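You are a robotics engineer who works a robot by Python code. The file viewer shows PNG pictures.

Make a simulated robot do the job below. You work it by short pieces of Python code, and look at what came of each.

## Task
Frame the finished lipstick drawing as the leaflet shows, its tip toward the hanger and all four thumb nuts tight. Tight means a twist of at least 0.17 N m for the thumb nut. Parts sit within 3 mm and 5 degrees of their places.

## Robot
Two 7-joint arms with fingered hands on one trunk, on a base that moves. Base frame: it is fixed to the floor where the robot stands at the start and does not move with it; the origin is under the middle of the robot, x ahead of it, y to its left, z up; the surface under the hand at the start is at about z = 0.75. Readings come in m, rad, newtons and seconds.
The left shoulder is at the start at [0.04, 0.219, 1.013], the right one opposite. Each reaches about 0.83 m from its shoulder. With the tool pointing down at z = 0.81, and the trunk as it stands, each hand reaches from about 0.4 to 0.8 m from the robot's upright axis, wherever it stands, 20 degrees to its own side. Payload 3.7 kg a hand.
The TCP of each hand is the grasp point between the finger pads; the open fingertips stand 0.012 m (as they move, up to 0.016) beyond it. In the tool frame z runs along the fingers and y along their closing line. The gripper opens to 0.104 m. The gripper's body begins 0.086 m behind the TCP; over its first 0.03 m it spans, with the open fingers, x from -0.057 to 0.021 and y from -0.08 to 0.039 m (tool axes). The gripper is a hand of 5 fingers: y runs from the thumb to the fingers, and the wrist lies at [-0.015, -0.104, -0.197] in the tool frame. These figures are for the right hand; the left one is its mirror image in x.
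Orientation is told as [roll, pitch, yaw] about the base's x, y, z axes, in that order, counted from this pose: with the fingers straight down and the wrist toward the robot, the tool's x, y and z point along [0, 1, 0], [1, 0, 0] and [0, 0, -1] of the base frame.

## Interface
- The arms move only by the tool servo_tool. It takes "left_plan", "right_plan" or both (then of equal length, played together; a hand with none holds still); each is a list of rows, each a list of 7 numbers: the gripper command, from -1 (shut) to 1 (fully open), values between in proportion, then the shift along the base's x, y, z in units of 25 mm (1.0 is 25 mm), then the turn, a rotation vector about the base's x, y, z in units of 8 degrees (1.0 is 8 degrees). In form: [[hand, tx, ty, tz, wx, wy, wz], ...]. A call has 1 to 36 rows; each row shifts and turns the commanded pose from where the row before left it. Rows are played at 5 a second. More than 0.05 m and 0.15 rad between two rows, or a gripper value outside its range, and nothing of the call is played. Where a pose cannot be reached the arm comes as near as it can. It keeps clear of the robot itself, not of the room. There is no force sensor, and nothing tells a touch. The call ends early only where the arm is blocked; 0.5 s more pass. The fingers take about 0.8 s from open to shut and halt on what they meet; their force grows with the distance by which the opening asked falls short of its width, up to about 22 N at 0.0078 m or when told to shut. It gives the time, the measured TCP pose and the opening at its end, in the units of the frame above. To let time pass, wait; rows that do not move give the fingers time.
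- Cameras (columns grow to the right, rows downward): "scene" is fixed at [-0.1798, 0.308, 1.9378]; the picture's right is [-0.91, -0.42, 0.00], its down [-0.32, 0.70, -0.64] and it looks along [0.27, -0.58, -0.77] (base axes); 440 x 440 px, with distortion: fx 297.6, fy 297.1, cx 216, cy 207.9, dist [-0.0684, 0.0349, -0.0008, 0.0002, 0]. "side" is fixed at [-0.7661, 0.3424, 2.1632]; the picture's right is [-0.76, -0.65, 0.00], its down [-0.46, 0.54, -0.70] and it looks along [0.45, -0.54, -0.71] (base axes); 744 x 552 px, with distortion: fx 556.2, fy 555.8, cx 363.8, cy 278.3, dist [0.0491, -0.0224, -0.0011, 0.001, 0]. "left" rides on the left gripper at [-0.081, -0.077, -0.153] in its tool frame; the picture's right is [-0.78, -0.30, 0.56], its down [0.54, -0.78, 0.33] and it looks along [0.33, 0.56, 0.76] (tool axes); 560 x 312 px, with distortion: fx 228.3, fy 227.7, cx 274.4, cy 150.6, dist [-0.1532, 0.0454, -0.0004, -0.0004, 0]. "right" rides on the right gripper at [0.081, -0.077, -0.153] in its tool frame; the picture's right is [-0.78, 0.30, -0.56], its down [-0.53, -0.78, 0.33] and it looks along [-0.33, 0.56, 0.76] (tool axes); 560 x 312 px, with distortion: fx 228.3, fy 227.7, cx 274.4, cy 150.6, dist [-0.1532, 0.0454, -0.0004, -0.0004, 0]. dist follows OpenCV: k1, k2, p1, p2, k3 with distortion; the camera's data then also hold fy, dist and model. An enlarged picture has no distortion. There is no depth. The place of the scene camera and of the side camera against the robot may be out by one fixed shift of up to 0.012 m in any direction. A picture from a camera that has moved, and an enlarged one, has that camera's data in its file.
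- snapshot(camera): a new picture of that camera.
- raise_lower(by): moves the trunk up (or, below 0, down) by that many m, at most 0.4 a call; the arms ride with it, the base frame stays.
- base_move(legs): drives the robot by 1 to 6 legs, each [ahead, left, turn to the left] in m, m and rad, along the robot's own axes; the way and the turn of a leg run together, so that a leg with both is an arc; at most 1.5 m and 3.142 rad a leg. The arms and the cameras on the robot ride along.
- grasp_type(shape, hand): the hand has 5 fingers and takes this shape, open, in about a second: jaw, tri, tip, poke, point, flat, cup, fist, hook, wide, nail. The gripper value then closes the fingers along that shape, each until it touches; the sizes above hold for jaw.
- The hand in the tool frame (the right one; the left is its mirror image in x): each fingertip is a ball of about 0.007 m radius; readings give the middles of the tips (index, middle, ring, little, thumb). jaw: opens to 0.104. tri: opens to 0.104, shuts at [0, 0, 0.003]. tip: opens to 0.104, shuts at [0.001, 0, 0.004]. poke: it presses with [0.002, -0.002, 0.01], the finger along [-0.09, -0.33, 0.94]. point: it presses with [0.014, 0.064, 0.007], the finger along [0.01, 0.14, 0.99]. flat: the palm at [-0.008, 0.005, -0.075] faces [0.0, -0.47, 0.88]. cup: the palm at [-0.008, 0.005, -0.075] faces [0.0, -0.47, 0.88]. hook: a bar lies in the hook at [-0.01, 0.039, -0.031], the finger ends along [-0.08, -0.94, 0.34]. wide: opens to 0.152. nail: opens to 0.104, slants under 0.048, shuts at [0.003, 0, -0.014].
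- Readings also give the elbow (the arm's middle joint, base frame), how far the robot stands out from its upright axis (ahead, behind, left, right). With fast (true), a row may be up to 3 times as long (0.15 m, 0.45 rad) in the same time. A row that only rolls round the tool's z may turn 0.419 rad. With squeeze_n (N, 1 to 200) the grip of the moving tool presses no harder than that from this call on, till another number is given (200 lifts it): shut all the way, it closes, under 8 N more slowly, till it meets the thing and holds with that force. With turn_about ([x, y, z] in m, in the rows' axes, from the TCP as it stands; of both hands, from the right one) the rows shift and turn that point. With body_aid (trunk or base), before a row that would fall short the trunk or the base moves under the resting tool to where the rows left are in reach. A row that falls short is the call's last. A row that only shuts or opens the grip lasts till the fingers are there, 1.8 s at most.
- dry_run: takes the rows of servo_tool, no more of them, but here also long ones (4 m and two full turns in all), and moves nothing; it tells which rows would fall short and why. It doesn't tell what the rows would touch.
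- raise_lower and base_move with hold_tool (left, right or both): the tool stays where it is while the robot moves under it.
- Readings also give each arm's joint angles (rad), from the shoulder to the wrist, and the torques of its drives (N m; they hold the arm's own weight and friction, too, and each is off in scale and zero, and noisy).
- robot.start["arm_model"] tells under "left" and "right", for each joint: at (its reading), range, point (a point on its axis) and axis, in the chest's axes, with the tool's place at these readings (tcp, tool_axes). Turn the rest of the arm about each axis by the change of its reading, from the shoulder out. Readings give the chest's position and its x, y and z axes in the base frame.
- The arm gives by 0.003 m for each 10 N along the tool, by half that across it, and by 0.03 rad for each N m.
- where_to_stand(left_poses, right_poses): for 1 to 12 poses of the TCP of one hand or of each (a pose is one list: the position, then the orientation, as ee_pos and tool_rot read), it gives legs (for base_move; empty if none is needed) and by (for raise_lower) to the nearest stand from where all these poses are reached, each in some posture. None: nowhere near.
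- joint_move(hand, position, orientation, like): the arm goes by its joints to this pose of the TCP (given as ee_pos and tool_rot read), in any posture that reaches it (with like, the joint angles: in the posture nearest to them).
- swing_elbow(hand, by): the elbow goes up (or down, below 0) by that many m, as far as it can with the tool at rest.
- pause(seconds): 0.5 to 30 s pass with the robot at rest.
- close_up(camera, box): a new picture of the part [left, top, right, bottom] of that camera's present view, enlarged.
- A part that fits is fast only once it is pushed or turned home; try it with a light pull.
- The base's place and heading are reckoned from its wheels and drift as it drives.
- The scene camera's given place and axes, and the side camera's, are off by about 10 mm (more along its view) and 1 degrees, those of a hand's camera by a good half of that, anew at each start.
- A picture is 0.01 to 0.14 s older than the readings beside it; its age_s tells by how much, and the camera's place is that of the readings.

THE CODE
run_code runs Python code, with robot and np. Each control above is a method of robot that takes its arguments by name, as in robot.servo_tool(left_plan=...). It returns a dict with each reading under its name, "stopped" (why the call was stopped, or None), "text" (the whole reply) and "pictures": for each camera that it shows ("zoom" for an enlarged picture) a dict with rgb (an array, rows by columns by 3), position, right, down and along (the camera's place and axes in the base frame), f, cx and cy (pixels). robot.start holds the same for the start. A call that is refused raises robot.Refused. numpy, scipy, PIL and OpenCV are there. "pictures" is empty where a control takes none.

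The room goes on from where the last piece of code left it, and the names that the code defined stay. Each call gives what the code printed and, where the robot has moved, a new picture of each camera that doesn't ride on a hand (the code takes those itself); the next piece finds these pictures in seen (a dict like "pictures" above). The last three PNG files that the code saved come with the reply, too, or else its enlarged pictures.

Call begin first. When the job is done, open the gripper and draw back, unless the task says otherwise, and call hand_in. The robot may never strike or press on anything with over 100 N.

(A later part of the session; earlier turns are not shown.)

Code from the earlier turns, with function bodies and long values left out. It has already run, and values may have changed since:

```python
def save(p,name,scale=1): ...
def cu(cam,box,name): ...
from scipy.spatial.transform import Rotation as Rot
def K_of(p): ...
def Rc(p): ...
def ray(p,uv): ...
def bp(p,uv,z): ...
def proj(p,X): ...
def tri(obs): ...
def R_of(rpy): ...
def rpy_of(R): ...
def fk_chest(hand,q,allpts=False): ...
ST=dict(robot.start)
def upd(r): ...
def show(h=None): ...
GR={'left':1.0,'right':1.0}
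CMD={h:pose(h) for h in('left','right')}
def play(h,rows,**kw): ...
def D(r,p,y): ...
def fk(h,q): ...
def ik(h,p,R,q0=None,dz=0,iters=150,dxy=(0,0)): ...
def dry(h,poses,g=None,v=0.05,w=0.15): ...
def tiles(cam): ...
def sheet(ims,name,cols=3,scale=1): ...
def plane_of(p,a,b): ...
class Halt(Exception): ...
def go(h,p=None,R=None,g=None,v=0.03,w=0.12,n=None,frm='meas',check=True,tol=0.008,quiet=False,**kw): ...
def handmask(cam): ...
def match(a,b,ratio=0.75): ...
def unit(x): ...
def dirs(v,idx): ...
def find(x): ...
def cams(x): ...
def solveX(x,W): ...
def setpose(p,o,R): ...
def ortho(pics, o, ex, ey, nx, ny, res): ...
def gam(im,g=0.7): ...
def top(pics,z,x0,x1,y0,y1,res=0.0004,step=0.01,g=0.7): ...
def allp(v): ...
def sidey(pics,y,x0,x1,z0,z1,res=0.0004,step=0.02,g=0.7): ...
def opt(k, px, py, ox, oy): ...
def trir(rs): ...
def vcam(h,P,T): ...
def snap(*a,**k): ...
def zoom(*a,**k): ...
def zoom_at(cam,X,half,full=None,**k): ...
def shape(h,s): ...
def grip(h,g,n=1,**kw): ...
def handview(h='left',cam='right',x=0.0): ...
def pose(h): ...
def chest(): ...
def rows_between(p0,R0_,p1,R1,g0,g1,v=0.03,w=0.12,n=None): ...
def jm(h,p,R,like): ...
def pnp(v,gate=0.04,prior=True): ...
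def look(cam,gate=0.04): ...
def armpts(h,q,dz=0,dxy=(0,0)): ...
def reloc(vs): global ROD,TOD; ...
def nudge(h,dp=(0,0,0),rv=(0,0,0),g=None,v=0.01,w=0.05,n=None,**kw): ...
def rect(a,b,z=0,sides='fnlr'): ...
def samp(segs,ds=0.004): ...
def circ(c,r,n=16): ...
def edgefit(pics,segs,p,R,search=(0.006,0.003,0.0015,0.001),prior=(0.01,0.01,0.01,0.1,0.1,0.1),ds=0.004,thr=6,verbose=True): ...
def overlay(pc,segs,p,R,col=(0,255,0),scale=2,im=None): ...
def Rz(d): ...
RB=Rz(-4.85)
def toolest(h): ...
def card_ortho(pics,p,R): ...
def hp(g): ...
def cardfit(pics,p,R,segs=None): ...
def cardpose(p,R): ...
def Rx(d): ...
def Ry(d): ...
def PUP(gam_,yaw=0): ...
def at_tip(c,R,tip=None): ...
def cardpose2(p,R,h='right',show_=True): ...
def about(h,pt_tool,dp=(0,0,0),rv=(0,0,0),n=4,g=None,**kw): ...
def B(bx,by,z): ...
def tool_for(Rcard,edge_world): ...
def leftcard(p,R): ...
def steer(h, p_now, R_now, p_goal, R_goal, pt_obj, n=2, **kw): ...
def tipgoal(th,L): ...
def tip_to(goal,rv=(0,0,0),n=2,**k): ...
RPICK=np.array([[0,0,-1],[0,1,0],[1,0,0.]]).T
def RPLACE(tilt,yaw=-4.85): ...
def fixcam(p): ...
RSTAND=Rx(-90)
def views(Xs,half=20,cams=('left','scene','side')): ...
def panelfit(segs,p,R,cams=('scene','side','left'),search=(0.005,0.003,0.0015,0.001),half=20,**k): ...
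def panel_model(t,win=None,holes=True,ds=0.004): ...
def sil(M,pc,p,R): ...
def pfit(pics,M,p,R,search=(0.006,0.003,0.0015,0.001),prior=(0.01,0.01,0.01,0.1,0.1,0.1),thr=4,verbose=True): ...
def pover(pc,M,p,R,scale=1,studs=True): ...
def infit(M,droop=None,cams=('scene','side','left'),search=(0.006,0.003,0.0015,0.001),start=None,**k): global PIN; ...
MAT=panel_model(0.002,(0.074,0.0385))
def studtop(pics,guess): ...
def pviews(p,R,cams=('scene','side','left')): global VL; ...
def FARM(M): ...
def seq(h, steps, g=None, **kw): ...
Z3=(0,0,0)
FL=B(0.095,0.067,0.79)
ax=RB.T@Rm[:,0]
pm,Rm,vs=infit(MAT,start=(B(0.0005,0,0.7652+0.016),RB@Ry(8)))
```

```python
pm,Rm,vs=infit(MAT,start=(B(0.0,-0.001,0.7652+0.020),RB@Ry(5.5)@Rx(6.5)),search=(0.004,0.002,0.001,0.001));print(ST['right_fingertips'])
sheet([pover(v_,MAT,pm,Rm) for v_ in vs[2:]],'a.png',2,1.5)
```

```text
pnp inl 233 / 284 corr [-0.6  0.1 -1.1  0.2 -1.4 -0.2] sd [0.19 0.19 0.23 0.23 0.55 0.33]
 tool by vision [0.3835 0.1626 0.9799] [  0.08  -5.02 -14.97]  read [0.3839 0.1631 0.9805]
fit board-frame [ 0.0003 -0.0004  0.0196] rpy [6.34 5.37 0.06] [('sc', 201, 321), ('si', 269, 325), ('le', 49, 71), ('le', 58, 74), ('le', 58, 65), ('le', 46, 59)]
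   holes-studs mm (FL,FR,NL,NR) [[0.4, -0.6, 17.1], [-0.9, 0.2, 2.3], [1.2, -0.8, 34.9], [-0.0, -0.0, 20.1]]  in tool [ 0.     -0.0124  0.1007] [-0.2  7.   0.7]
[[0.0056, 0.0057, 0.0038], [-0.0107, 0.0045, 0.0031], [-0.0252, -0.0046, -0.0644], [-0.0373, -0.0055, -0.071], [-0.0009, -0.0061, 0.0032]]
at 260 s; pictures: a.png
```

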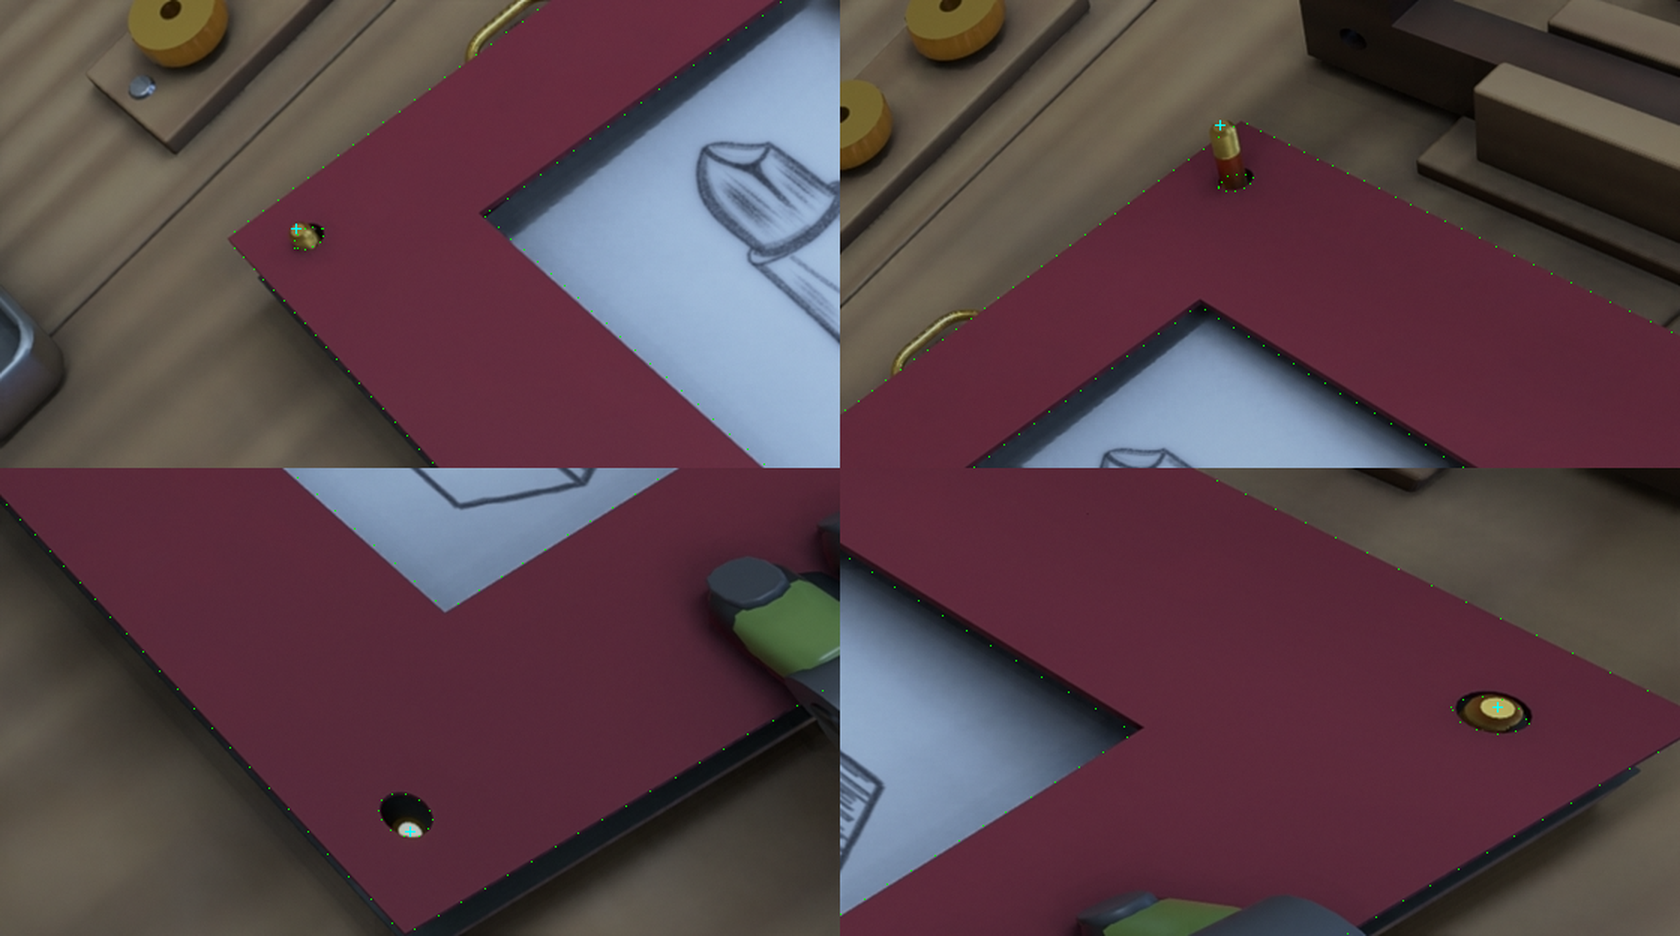

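```python
ax=RB.T@Rm[:,0]
seq('right',[((-0.1,0.3,-1.5),-2.1*ax,None),((0,0,-2),-2.1*ax+[0,1,0],None),((0,0,-2.5),-2.1*ax+[0,1,0],None),((-0.3,0,-2),(0,2,0),None)])
pm,Rm,vs=infit(MAT,start=(B(0.0,0.0,0.7652+0.012),RB@Ry(5.3)),search=(0.005,0.003,0.0015,0.001));print(ST['right_fingertips'])
sheet([pover(v_,MAT,pm,Rm) for v_ in vs[2:]],'a.png',2,1.5)
```

```text
right at [0.2882 0.0298 0.7857] err [ 1.6 -0.3 -0.7] open 0.0
pnp inl 237 / 285 corr [-0.4  0.  -1.2  0.4 -1.5  0.3] sd [0.19 0.19 0.23 0.22 0.55 0.32]
 tool by vision [0.3832 0.1623 0.9801] [  0.11  -5.03 -14.98]  read [0.3835 0.1627 0.9808]
fit board-frame [0.0006 0.0008 0.013 ] rpy [-2.03  4.82 -0.39] [('sc', 229, 328), ('si', 236, 318), ('le', 62, 77), ('le', 59, 69), ('le', 41, 65), ('le', 44, 46)]
   holes-studs mm (FL,FR,NL,NR) [[0.4, 0.1, 1.6], [-0.1, 0.2, 6.4], [1.1, 1.4, 17.6], [0.6, 1.4, 22.3]]  in tool [ 0.0009 -0.0047  0.1005] [-2.3  2.5  0.4]
[[0.0084, 0.0041, 0.0044], [-0.008, 0.0048, 0.0026], [-0.0252, -0.0046, -0.0644], [-0.0373, -0.0055, -0.071], [-0.0009, -0.0061, 0.0032]]
at 261 s; pictures: scene, side, a.png
```

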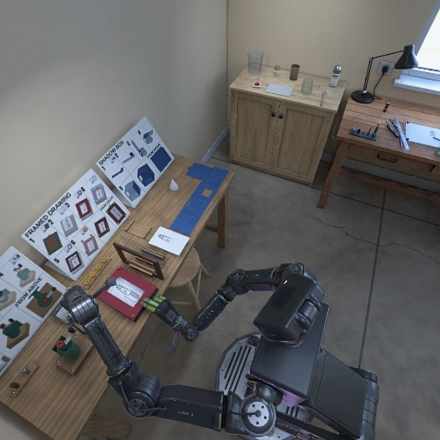

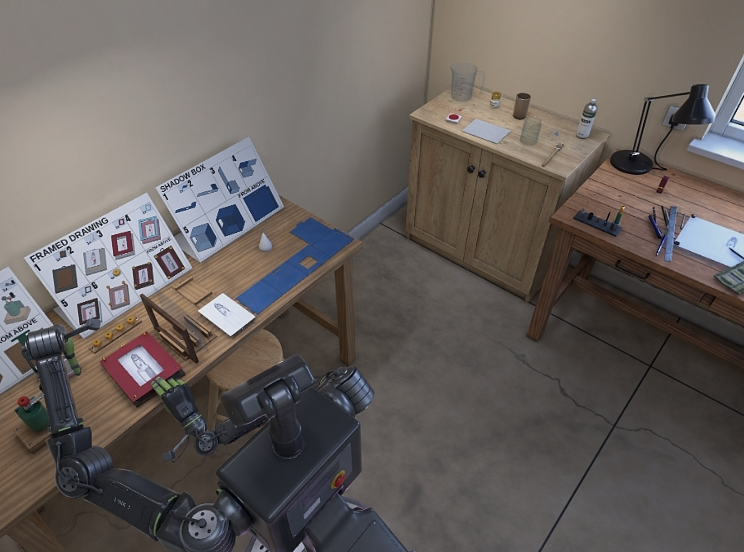

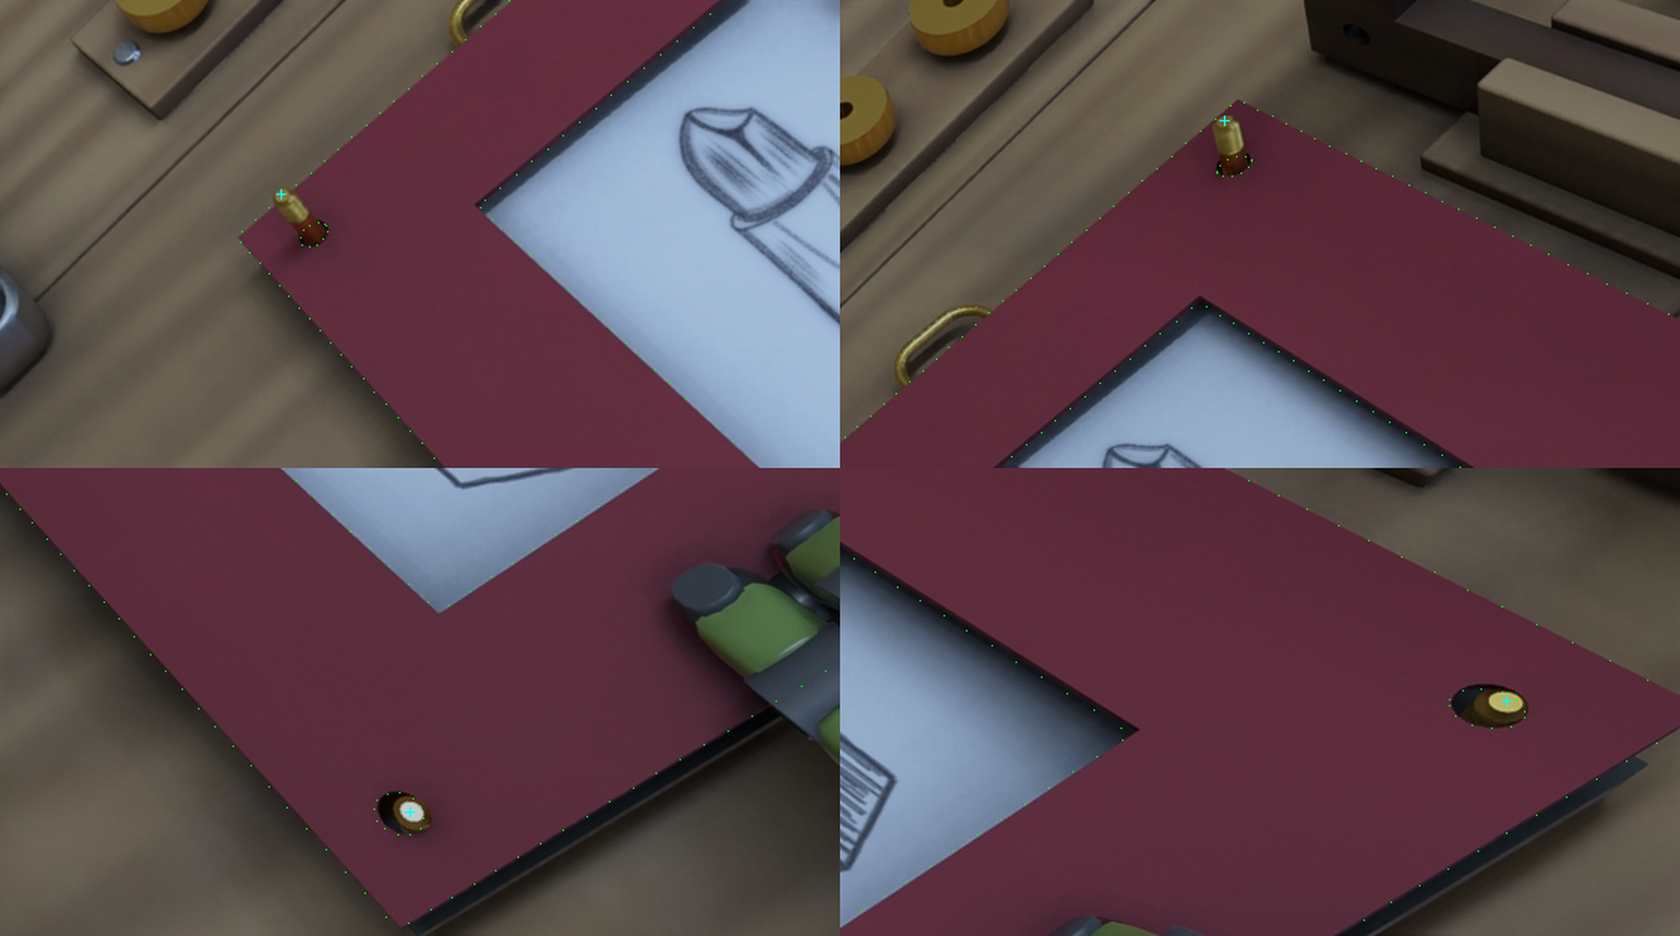

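```python
seq('right',[((-0.5,-1.2,0),(0,3,0),None)])
grip('right',-0.82)
seq('right',[((-6,0,0),Z3,None),((-8,0,0),Z3,None),((-10,0,0),Z3,None),((-15,0,3),Z3,None)])
vs=pviews(B(0,0,0.7662),RB);pm,Rm=pfit(vs,MAT,B(0,0,0.7665),RB,search=(0.003,0.0015,0.001))
sheet([pover(v_,MAT,pm,Rm) for v_ in vs[2:]],'a.png',2,1.5);save(vs[1],'b.png')
```

```text
right at [0.2862 0.0286 0.7865] err [ 0.1 -0.4  0.1] open 0.0
right open 0.0087 [[0.0094, 0.0099, 0.0048], [-0.0087, 0.0103, 0.0035], [-0.0252, -0.0046, -0.0644], [-0.0373, -0.0055, -0.071], [-0.0013, -0.0103, 0.0013]]
right at [0.2468 0.0324 0.7887] err [-0.3  0.1 -0.7] open 0.0061
pnp inl 237 / 277 corr [-0.6 -0.1 -1.   0.3 -1.4 -0.4] sd [0.18 0.17 0.22 0.21 0.52 0.28]
 tool by vision [0.3831 0.1625 0.9802] [  0.1   -5.02 -14.98]  read [0.3836 0.1631 0.9806]
fit board-frame [0.0002 0.     0.0012] rpy [0.12 0.09 0.02] [('sc', 224, 334), ('si', 252, 339), ('le', 61, 81), ('le', 72, 89), ('le', 50, 73), ('le', 42, 63)]
at 264 s; pictures: scene, side, a.png, b.png
```

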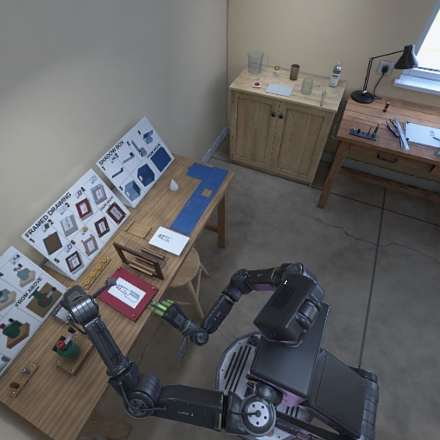

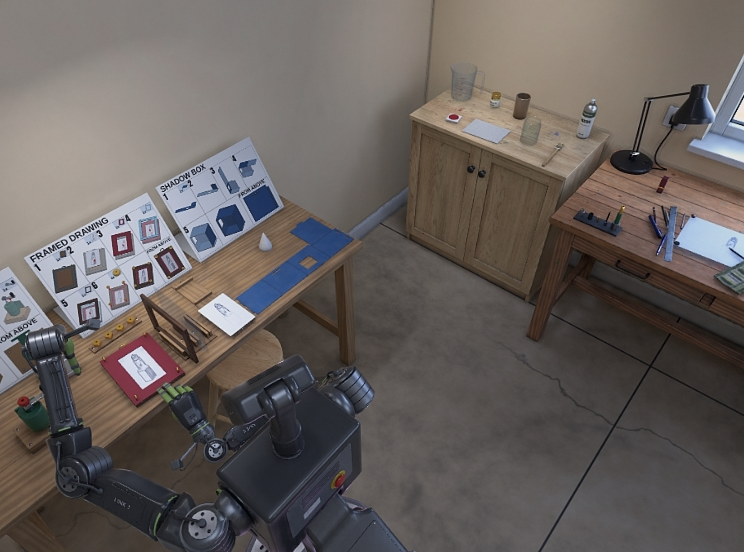

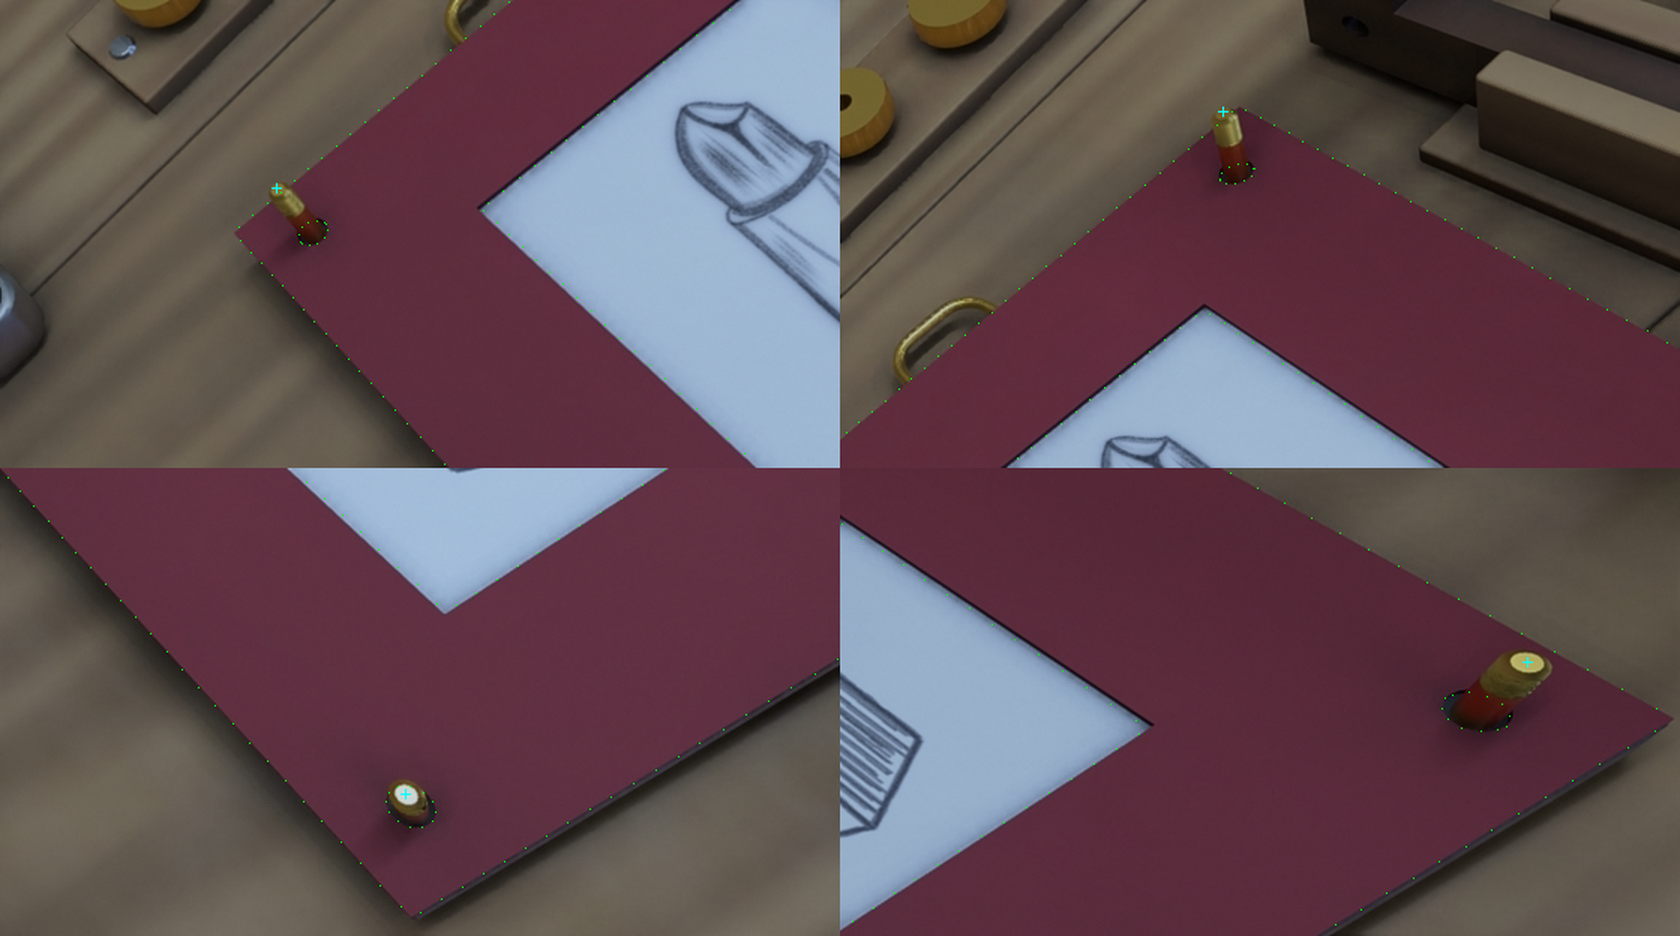

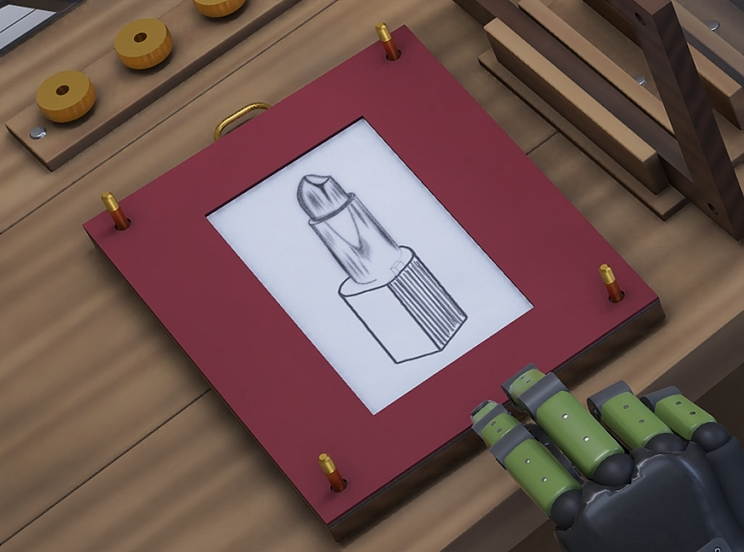

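```python
go('right',(0.225,0.02,0.85),RPLACE(5),frm='cmd',v=0.02)
go('right',(0.225,-0.06,0.87),Rx(45)@RPICK,frm='cmd',w=0.13)
go('right',(0.225,-0.1445,0.835),RPICK,frm='cmd',w=0.13);show('right')
shape('right','jaw');grip('right',-0.7)
GL=panel_model(0.003)
pg=np.array([0.3856,-0.1445,0.835]);vs=pviews(pg,RSTAND,cams=('scene','side','right'))
pg,Rg=pfit(vs,GL,pg,RSTAND,search=(0.002,0.0015,0.001),thr=1.5,prior=(0.002,0.002,0.001,0.02,0.005,0.01));print(pg,Rot.from_matrix(Rg).as_euler('xyz',degrees=True))
sheet([pover(v_,GL,pg,Rg,studs=False) for v_ in vs]+[vs[1]],'a.png',2)
```

```text
right at [0.2248 0.0175 0.8486] err mm [-0.2 -2.5 -1.4] deg [-0.27  0.28 -0.21] open 0.0096 elbow [-0.0328, -0.269, 0.7505]
right at [ 0.2247 -0.0595  0.8694] err mm [-0.3  0.5 -0.6] deg [ 0.15  0.07 -0.46] open 0.0096 elbow [-0.045, -0.4247, 0.8425]
right at [ 0.2241 -0.1447  0.8339] err mm [-0.9 -0.2 -1.1] deg [ 0.06 -0.3   0.04] open 0.0096 elbow [-0.1092, -0.5047, 0.9318]
right pos [ 0.2221 -0.1463  0.8339] rpy [-90.3   -0.06  89.9 ] open 0.0096 q [ 1.26  1.15 -1.72  2.25 -0.8  -0.57  0.48] t 269.9
right open 0.0139 [[0.0054, 0.0139, 0.0044], [-0.0109, 0.0148, 0.0035], [-0.0272, 0.0153, -0.0017], [-0.0431, 0.0178, -0.0122], [-0.0002, -0.0148, 0.0034]]
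fit board-frame [ 0.0135 -0.1631  0.0702] rpy [-90.13  -0.19   4.73] [('sc', 144, 201), ('si', 150, 195), ('ri', 168, 185)]
[ 0.3858 -0.1439  0.8354] [-90.1335  -0.1926  -0.123 ]
at 273 s; pictures: scene, side, a.png
```

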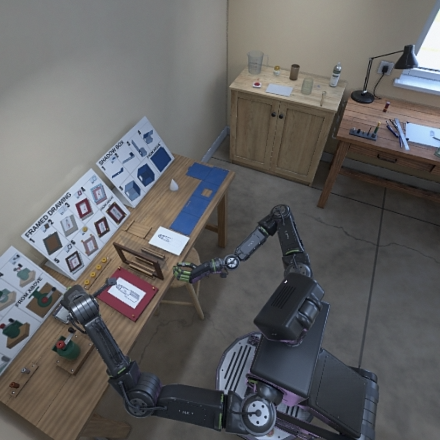

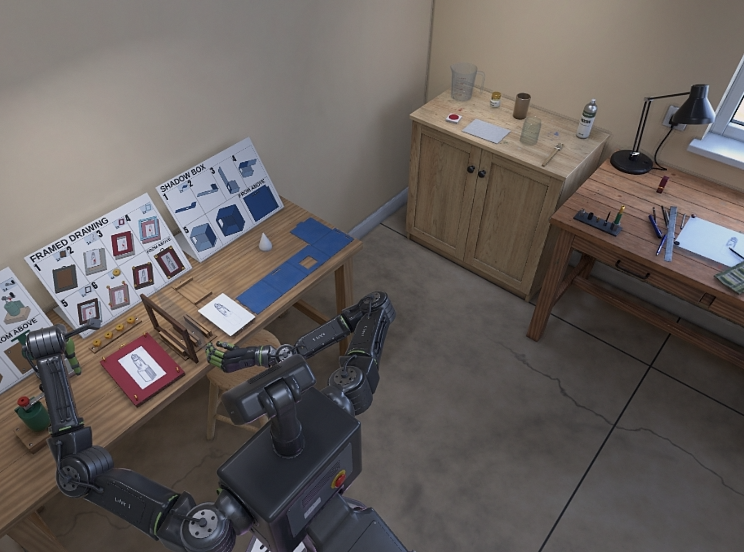

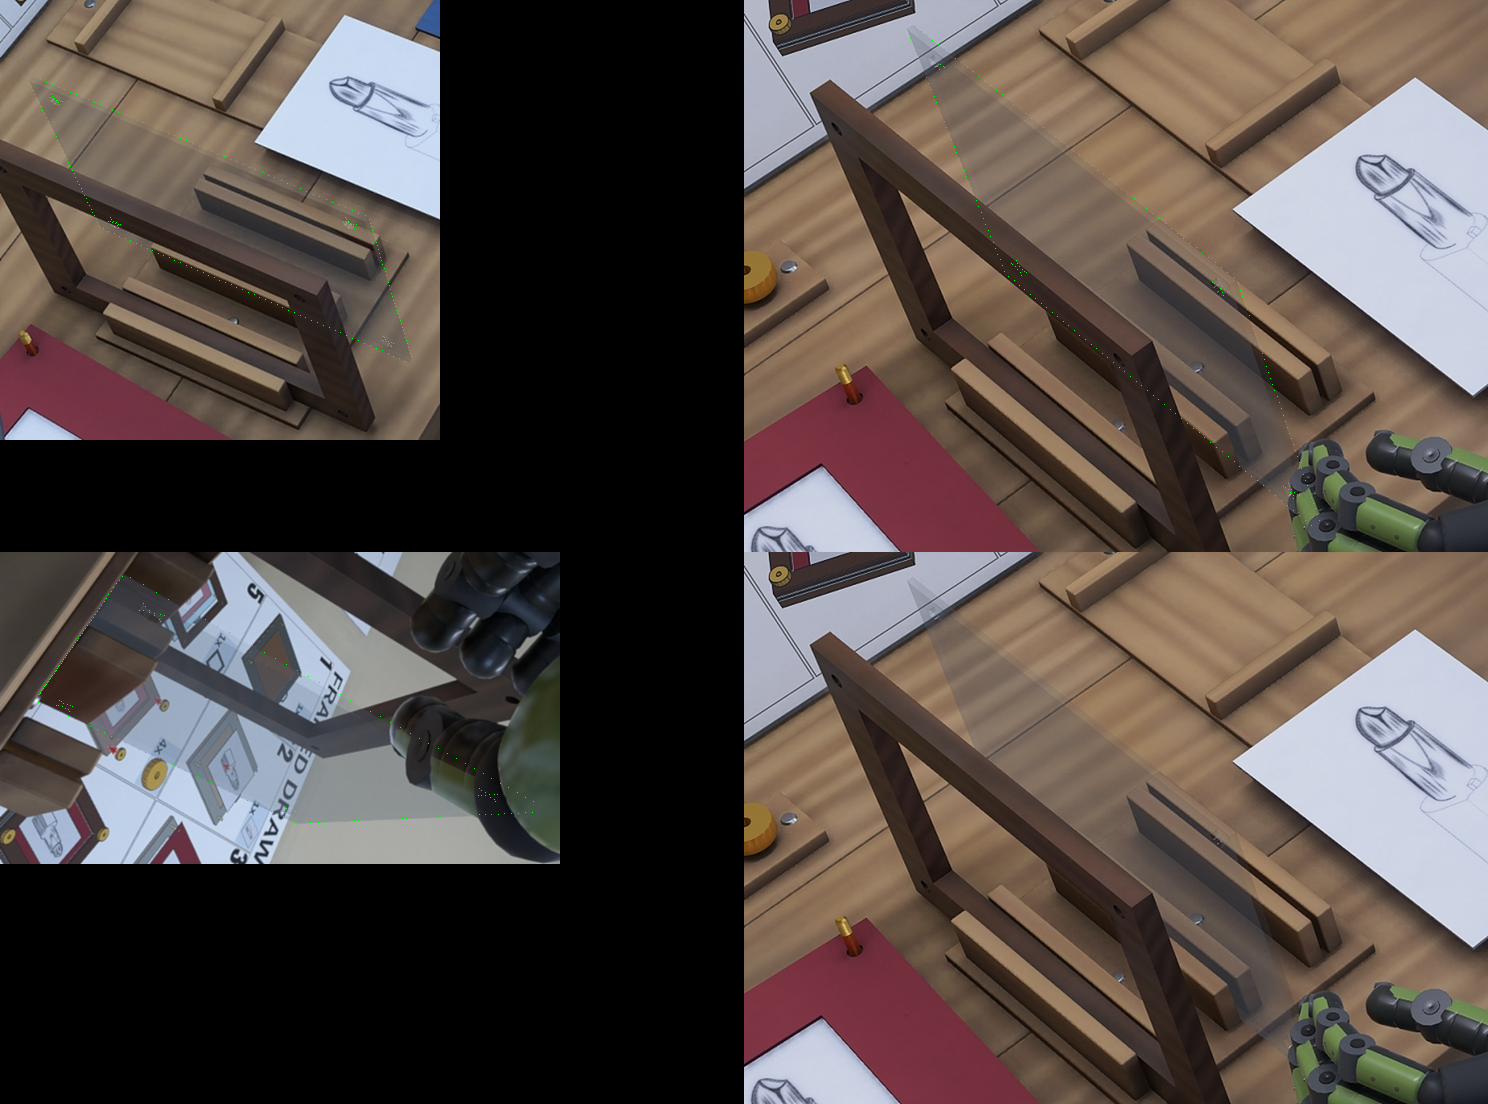

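```python
BOX={}
for c in('scene','side'):
    f=snap(c);uv=proj(f,[B(a,b,z) for a in(-.115,.125) for b in(-.09,.09) for z in(0.765,0.83)]);lo,hi=uv.min(0),uv.max(0);H,Wd=f['rgb'].shape[:2]
    hw=max((hi[0]-lo[0])/2,(hi[1]-lo[1])/2*Wd/H,Wd/12);cc=(lo+hi)/2;BOX[c]=[cc[0]-hw,cc[1]-hw*H/Wd,cc[0]+hw,cc[1]+hw*H/Wd]
BG={c:np.mean([zoom(c,BOX[c])['rgb'].astype(np.float32) for _ in range(3)],0) for c in BOX};print(BOX)
P,T=toolest('right');nudge('right',np.array([0.265,-0.1445,0.835])-P,rv=np.degrees(Rot.from_matrix(RPICK@T.T).as_rotvec()),v=0.015)
P,T=toolest('right');nudge('right',np.array([0.284,-0.1445,0.835])-P,v=0.005);print(toolest('right')[0])
grip('right',-1,squeeze_n=10)
nudge('right',(-0.036,0,0.001),v=0.006)
grip('right',-0.7,squeeze_n=200)
vs=pviews(pg+[-0.036,0,0],RSTAND,cams=('scene','side','right'))
pg,Rg=pfit(vs,GL,pg+[-0.036,0,0],Rg,search=(0.003,0.0015,0.001),thr=1.5,prior=(0.003,0.002,0.001,0.02,0.005,0.01));print(pg,Rot.from_matrix(Rg).as_euler('xyz',degrees=True))
sheet([pover(v_,GL,pg,Rg,studs=False) for v_ in vs]+[vs[1]],'a.png',2)
```

```text
{'scene': [np.float64(84.61593589637158), np.float64(251.861293636156), np.float64(161.23292744805616), np.float64(328.4782851878406)], 'side': [np.float64(73.61340560396218), np.float64(314.66697312985593), np.float64(201.50396780235508), np.float64(409.55351927705067)]}
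right at [ 0.2675 -0.1465  0.8357] err mm [ 0.3 -1.4  0.1] deg [ 0.34 -0.26  0.24] open 0.0137 elbow [-0.0873, -0.4908, 0.9316]
right at [ 0.2834 -0.1463  0.8361] err mm [-0.7 -2.1  0.9] deg [ 0.34 -0.26  0.24] open 0.0137 elbow [-0.0761, -0.4835, 0.9284]
[ 0.283  -0.1449  0.8357]
right open 0.0 [[0.0062, 0.0052, 0.004], [-0.0108, 0.0055, 0.0034], [-0.0278, 0.0051, 0.0004], [-0.0431, 0.0022, -0.0116], [0.0002, -0.0082, 0.0026]]
right at [ 0.2485 -0.1457  0.8362] err mm [ 0.4 -1.5 -0. ] deg [ 0.16 -0.21  0.18] open 0.0 elbow [-0.0937, -0.4945, 0.9314]
right open 0.0158 [[0.0058, 0.0146, 0.0044], [-0.0111, 0.0148, 0.004], [-0.0278, 0.0148, 0.0], [-0.0433, 0.0172, -0.0129], [-0.0003, -0.0154, 0.0032]]
fit board-frame [-0.0208 -0.166   0.0702] rpy [-90.5   -0.11   4.73] [('sc', 108, 196), ('si', 130, 183), ('ri', 107, 172)]
[ 0.3514 -0.1439  0.8354] [-90.5008  -0.1114  -0.1248]
at 280 s; pictures: scene, side, a.png
```

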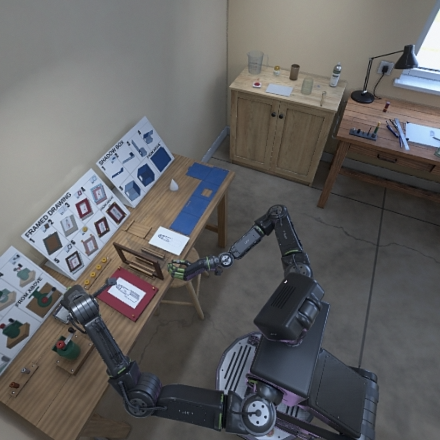

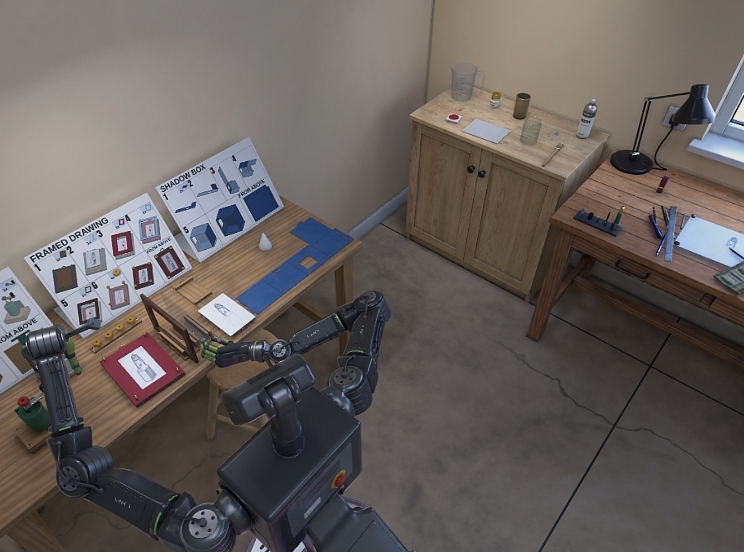

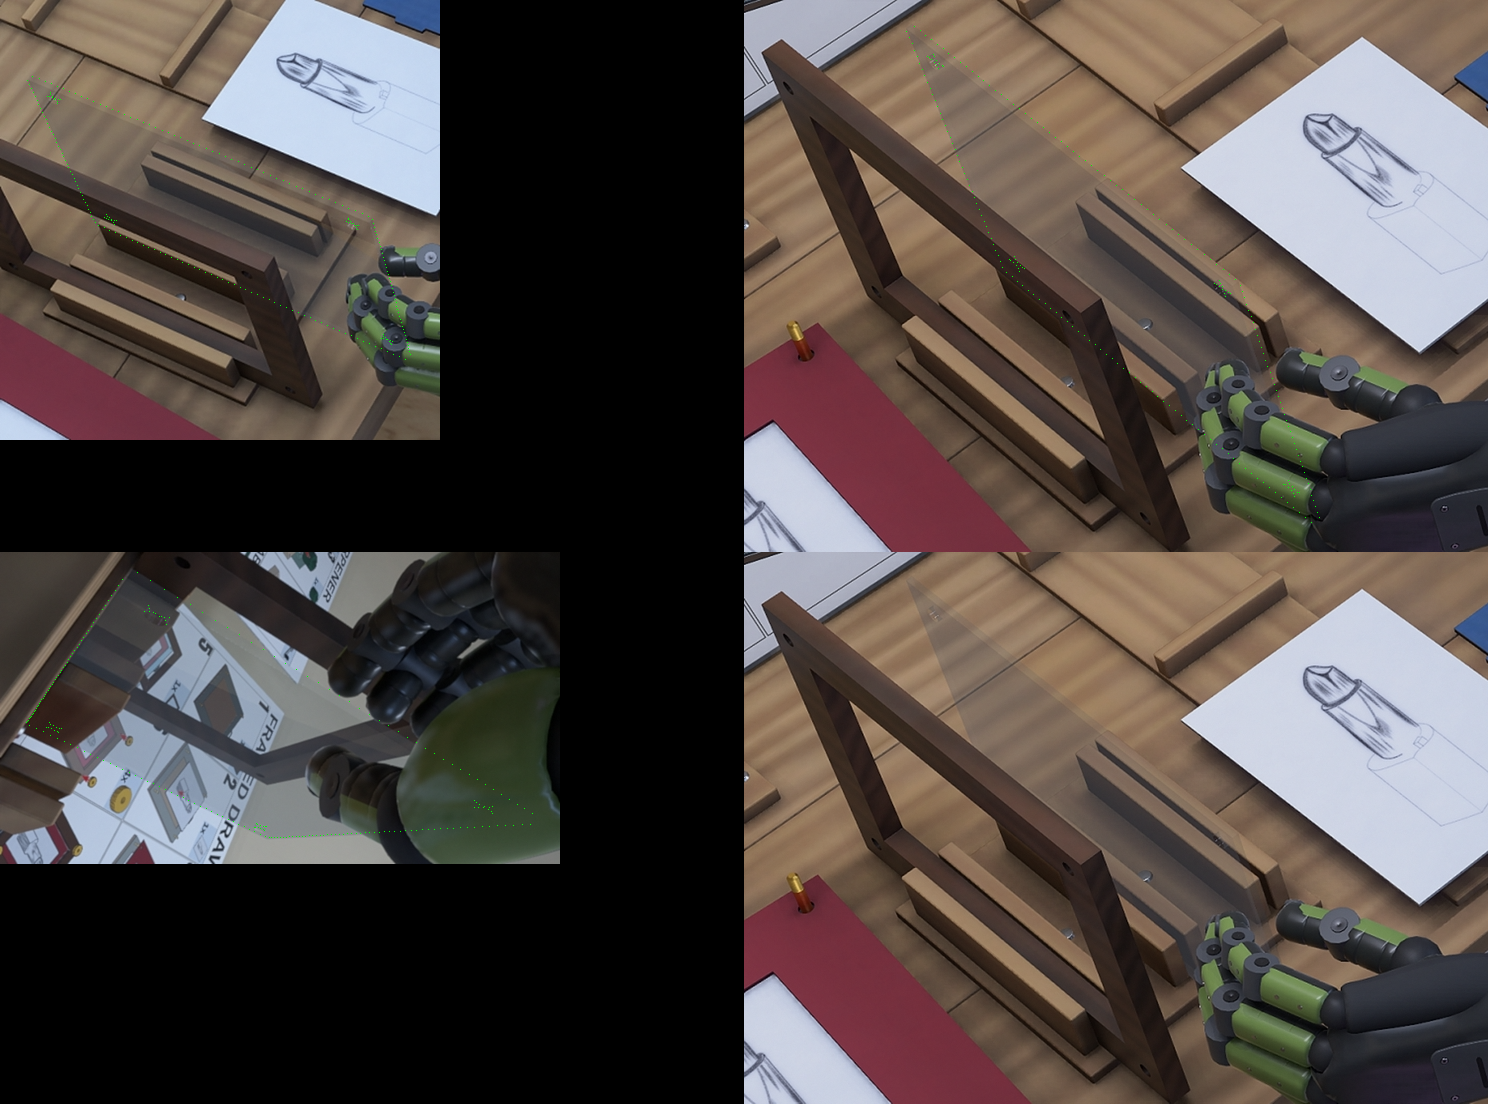

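```python
P,T=toolest('right');nudge('right',np.array([0.285,-0.1442,0.840])-P,v=0.008);print(toolest('right')[0])
grip('right',-1,squeeze_n=200)
nudge('right',(0,0,0.014),v=0.004);print(ST['right_fingertips'])
def gstand(p,R,pr=(0.003,0.002,0.005,0.02,0.06,0.01),s=(0.006,0.003,0.0015,0.001)):
    vs=pviews(p,R,cams=('scene','side','right'));p,R=pfit(vs,GL,p,R,search=s,thr=1.5,prior=pr);print(p,Rot.from_matrix(R).as_euler('xyz',degrees=True));return p,R,vs
pg,Rg,vs=gstand(pg+[0,0,0.008],Ry(3)@Rg)
sheet([pover(v_,GL,pg,Rg,studs=False) for v_ in vs]+[vs[1]],'a.png',2)
```

```text
right at [ 0.286  -0.1444  0.8394] err mm [ 1.2 -0.3 -0.3] deg [ 0.22 -0.26  0.18] open 0.0158 elbow [-0.0761, -0.4827, 0.9302]
[ 0.2844 -0.1441  0.8393]
right open 0.0 [[0.0062, 0.0052, 0.0035], [-0.0105, 0.0045, 0.0033], [-0.028, 0.0047, 0.001], [-0.0428, 0.0042, -0.0127], [0.0005, -0.0081, 0.0033]]
right at [ 0.2872 -0.1456  0.8506] err mm [ 2.4 -1.5 -3.1] deg [-0.12  0.31  0.12] open 0.0 elbow [-0.0771, -0.4868, 0.9454]
[[0.0023, 0.003, 0.0046], [-0.0105, 0.0045, 0.0033], [-0.0276, 0.0041, 0.0013], [-0.0429, 0.0031, -0.0125], [0.0014, -0.0083, 0.0027]]
fit board-frame [-0.0205 -0.1675  0.0763] rpy [-89.46   3.71   4.43] [('sc', 116, 190), ('si', 99, 156), ('ri', 54, 118)]
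[ 0.3517 -0.1454  0.8415] [-89.4606   3.71    -0.4232]
at 283 s; pictures: scene, side, a.png
```

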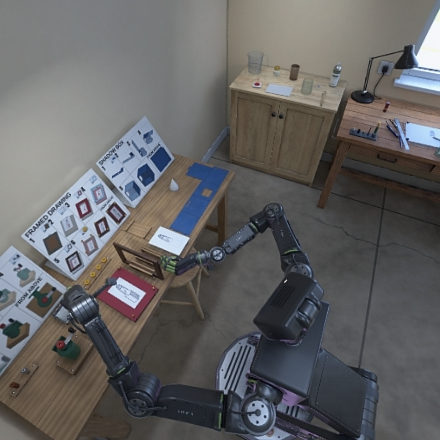

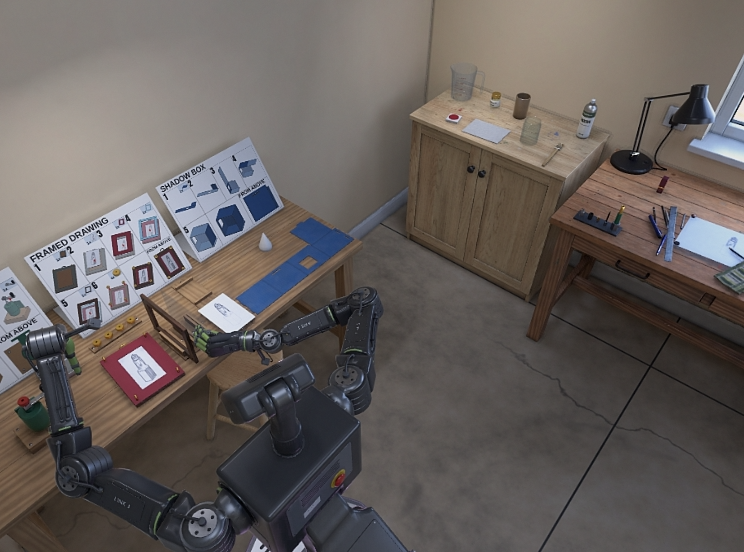

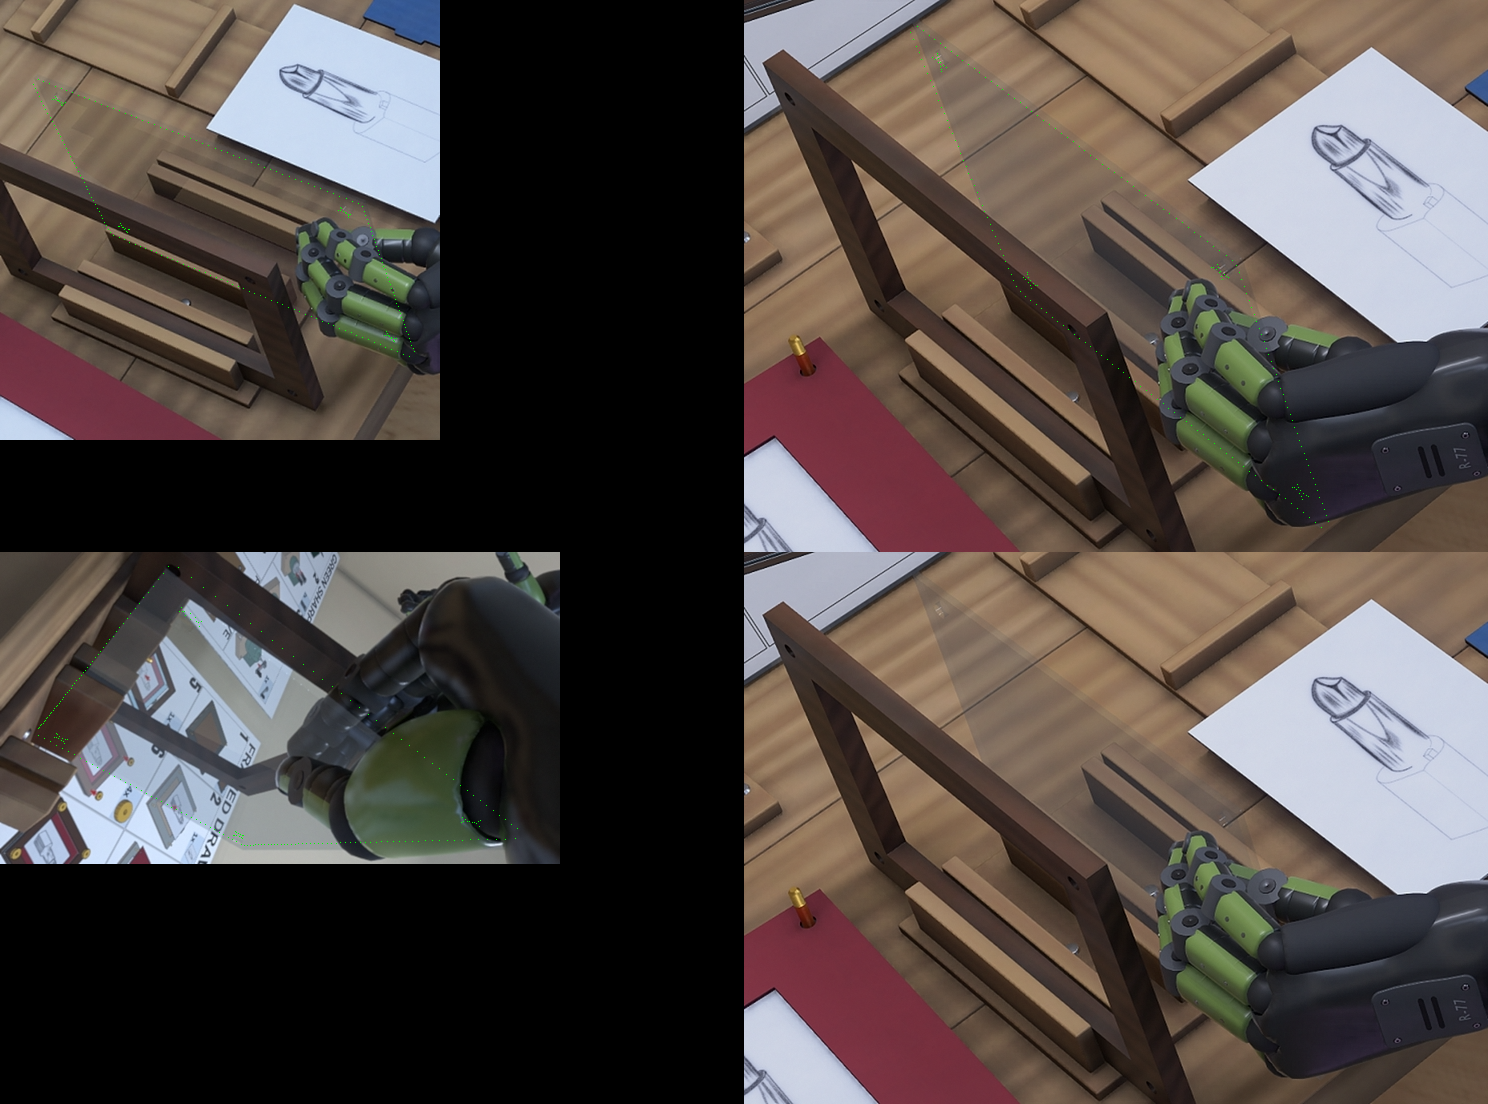

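```python
nudge('right',(0,0,0.008),v=0.004);print(ST['right_fingertips'])
pg,Rg,vs=gstand(pg+[0,0,0.005],Ry(1.5)@Rg)
sheet([pover(v_,GL,pg,Rg,studs=False) for v_ in vs]+[vs[1]],'a.png',2)
```

```text
right at [ 0.2859 -0.1453  0.8599] err mm [ 1.1 -1.2 -1.8] deg [-0.18  0.25  0.01] open 0.0 elbow [-0.0762, -0.4862, 0.9493]
[[0.0023, 0.003, 0.0046], [-0.0105, 0.0045, 0.0033], [-0.0276, 0.0041, 0.0013], [-0.0429, 0.0031, -0.0125], [0.0014, -0.0083, 0.0027]]
fit board-frame [-0.0205 -0.168   0.0821] rpy [-89.72   5.92   4.43] [('sc', 98, 184), ('si', 107, 154), ('ri', 57, 129)]
[ 0.3516 -0.1458  0.8473] [-89.7153   5.9201  -0.4232]
at 284 s; pictures: scene, side, a.png
```

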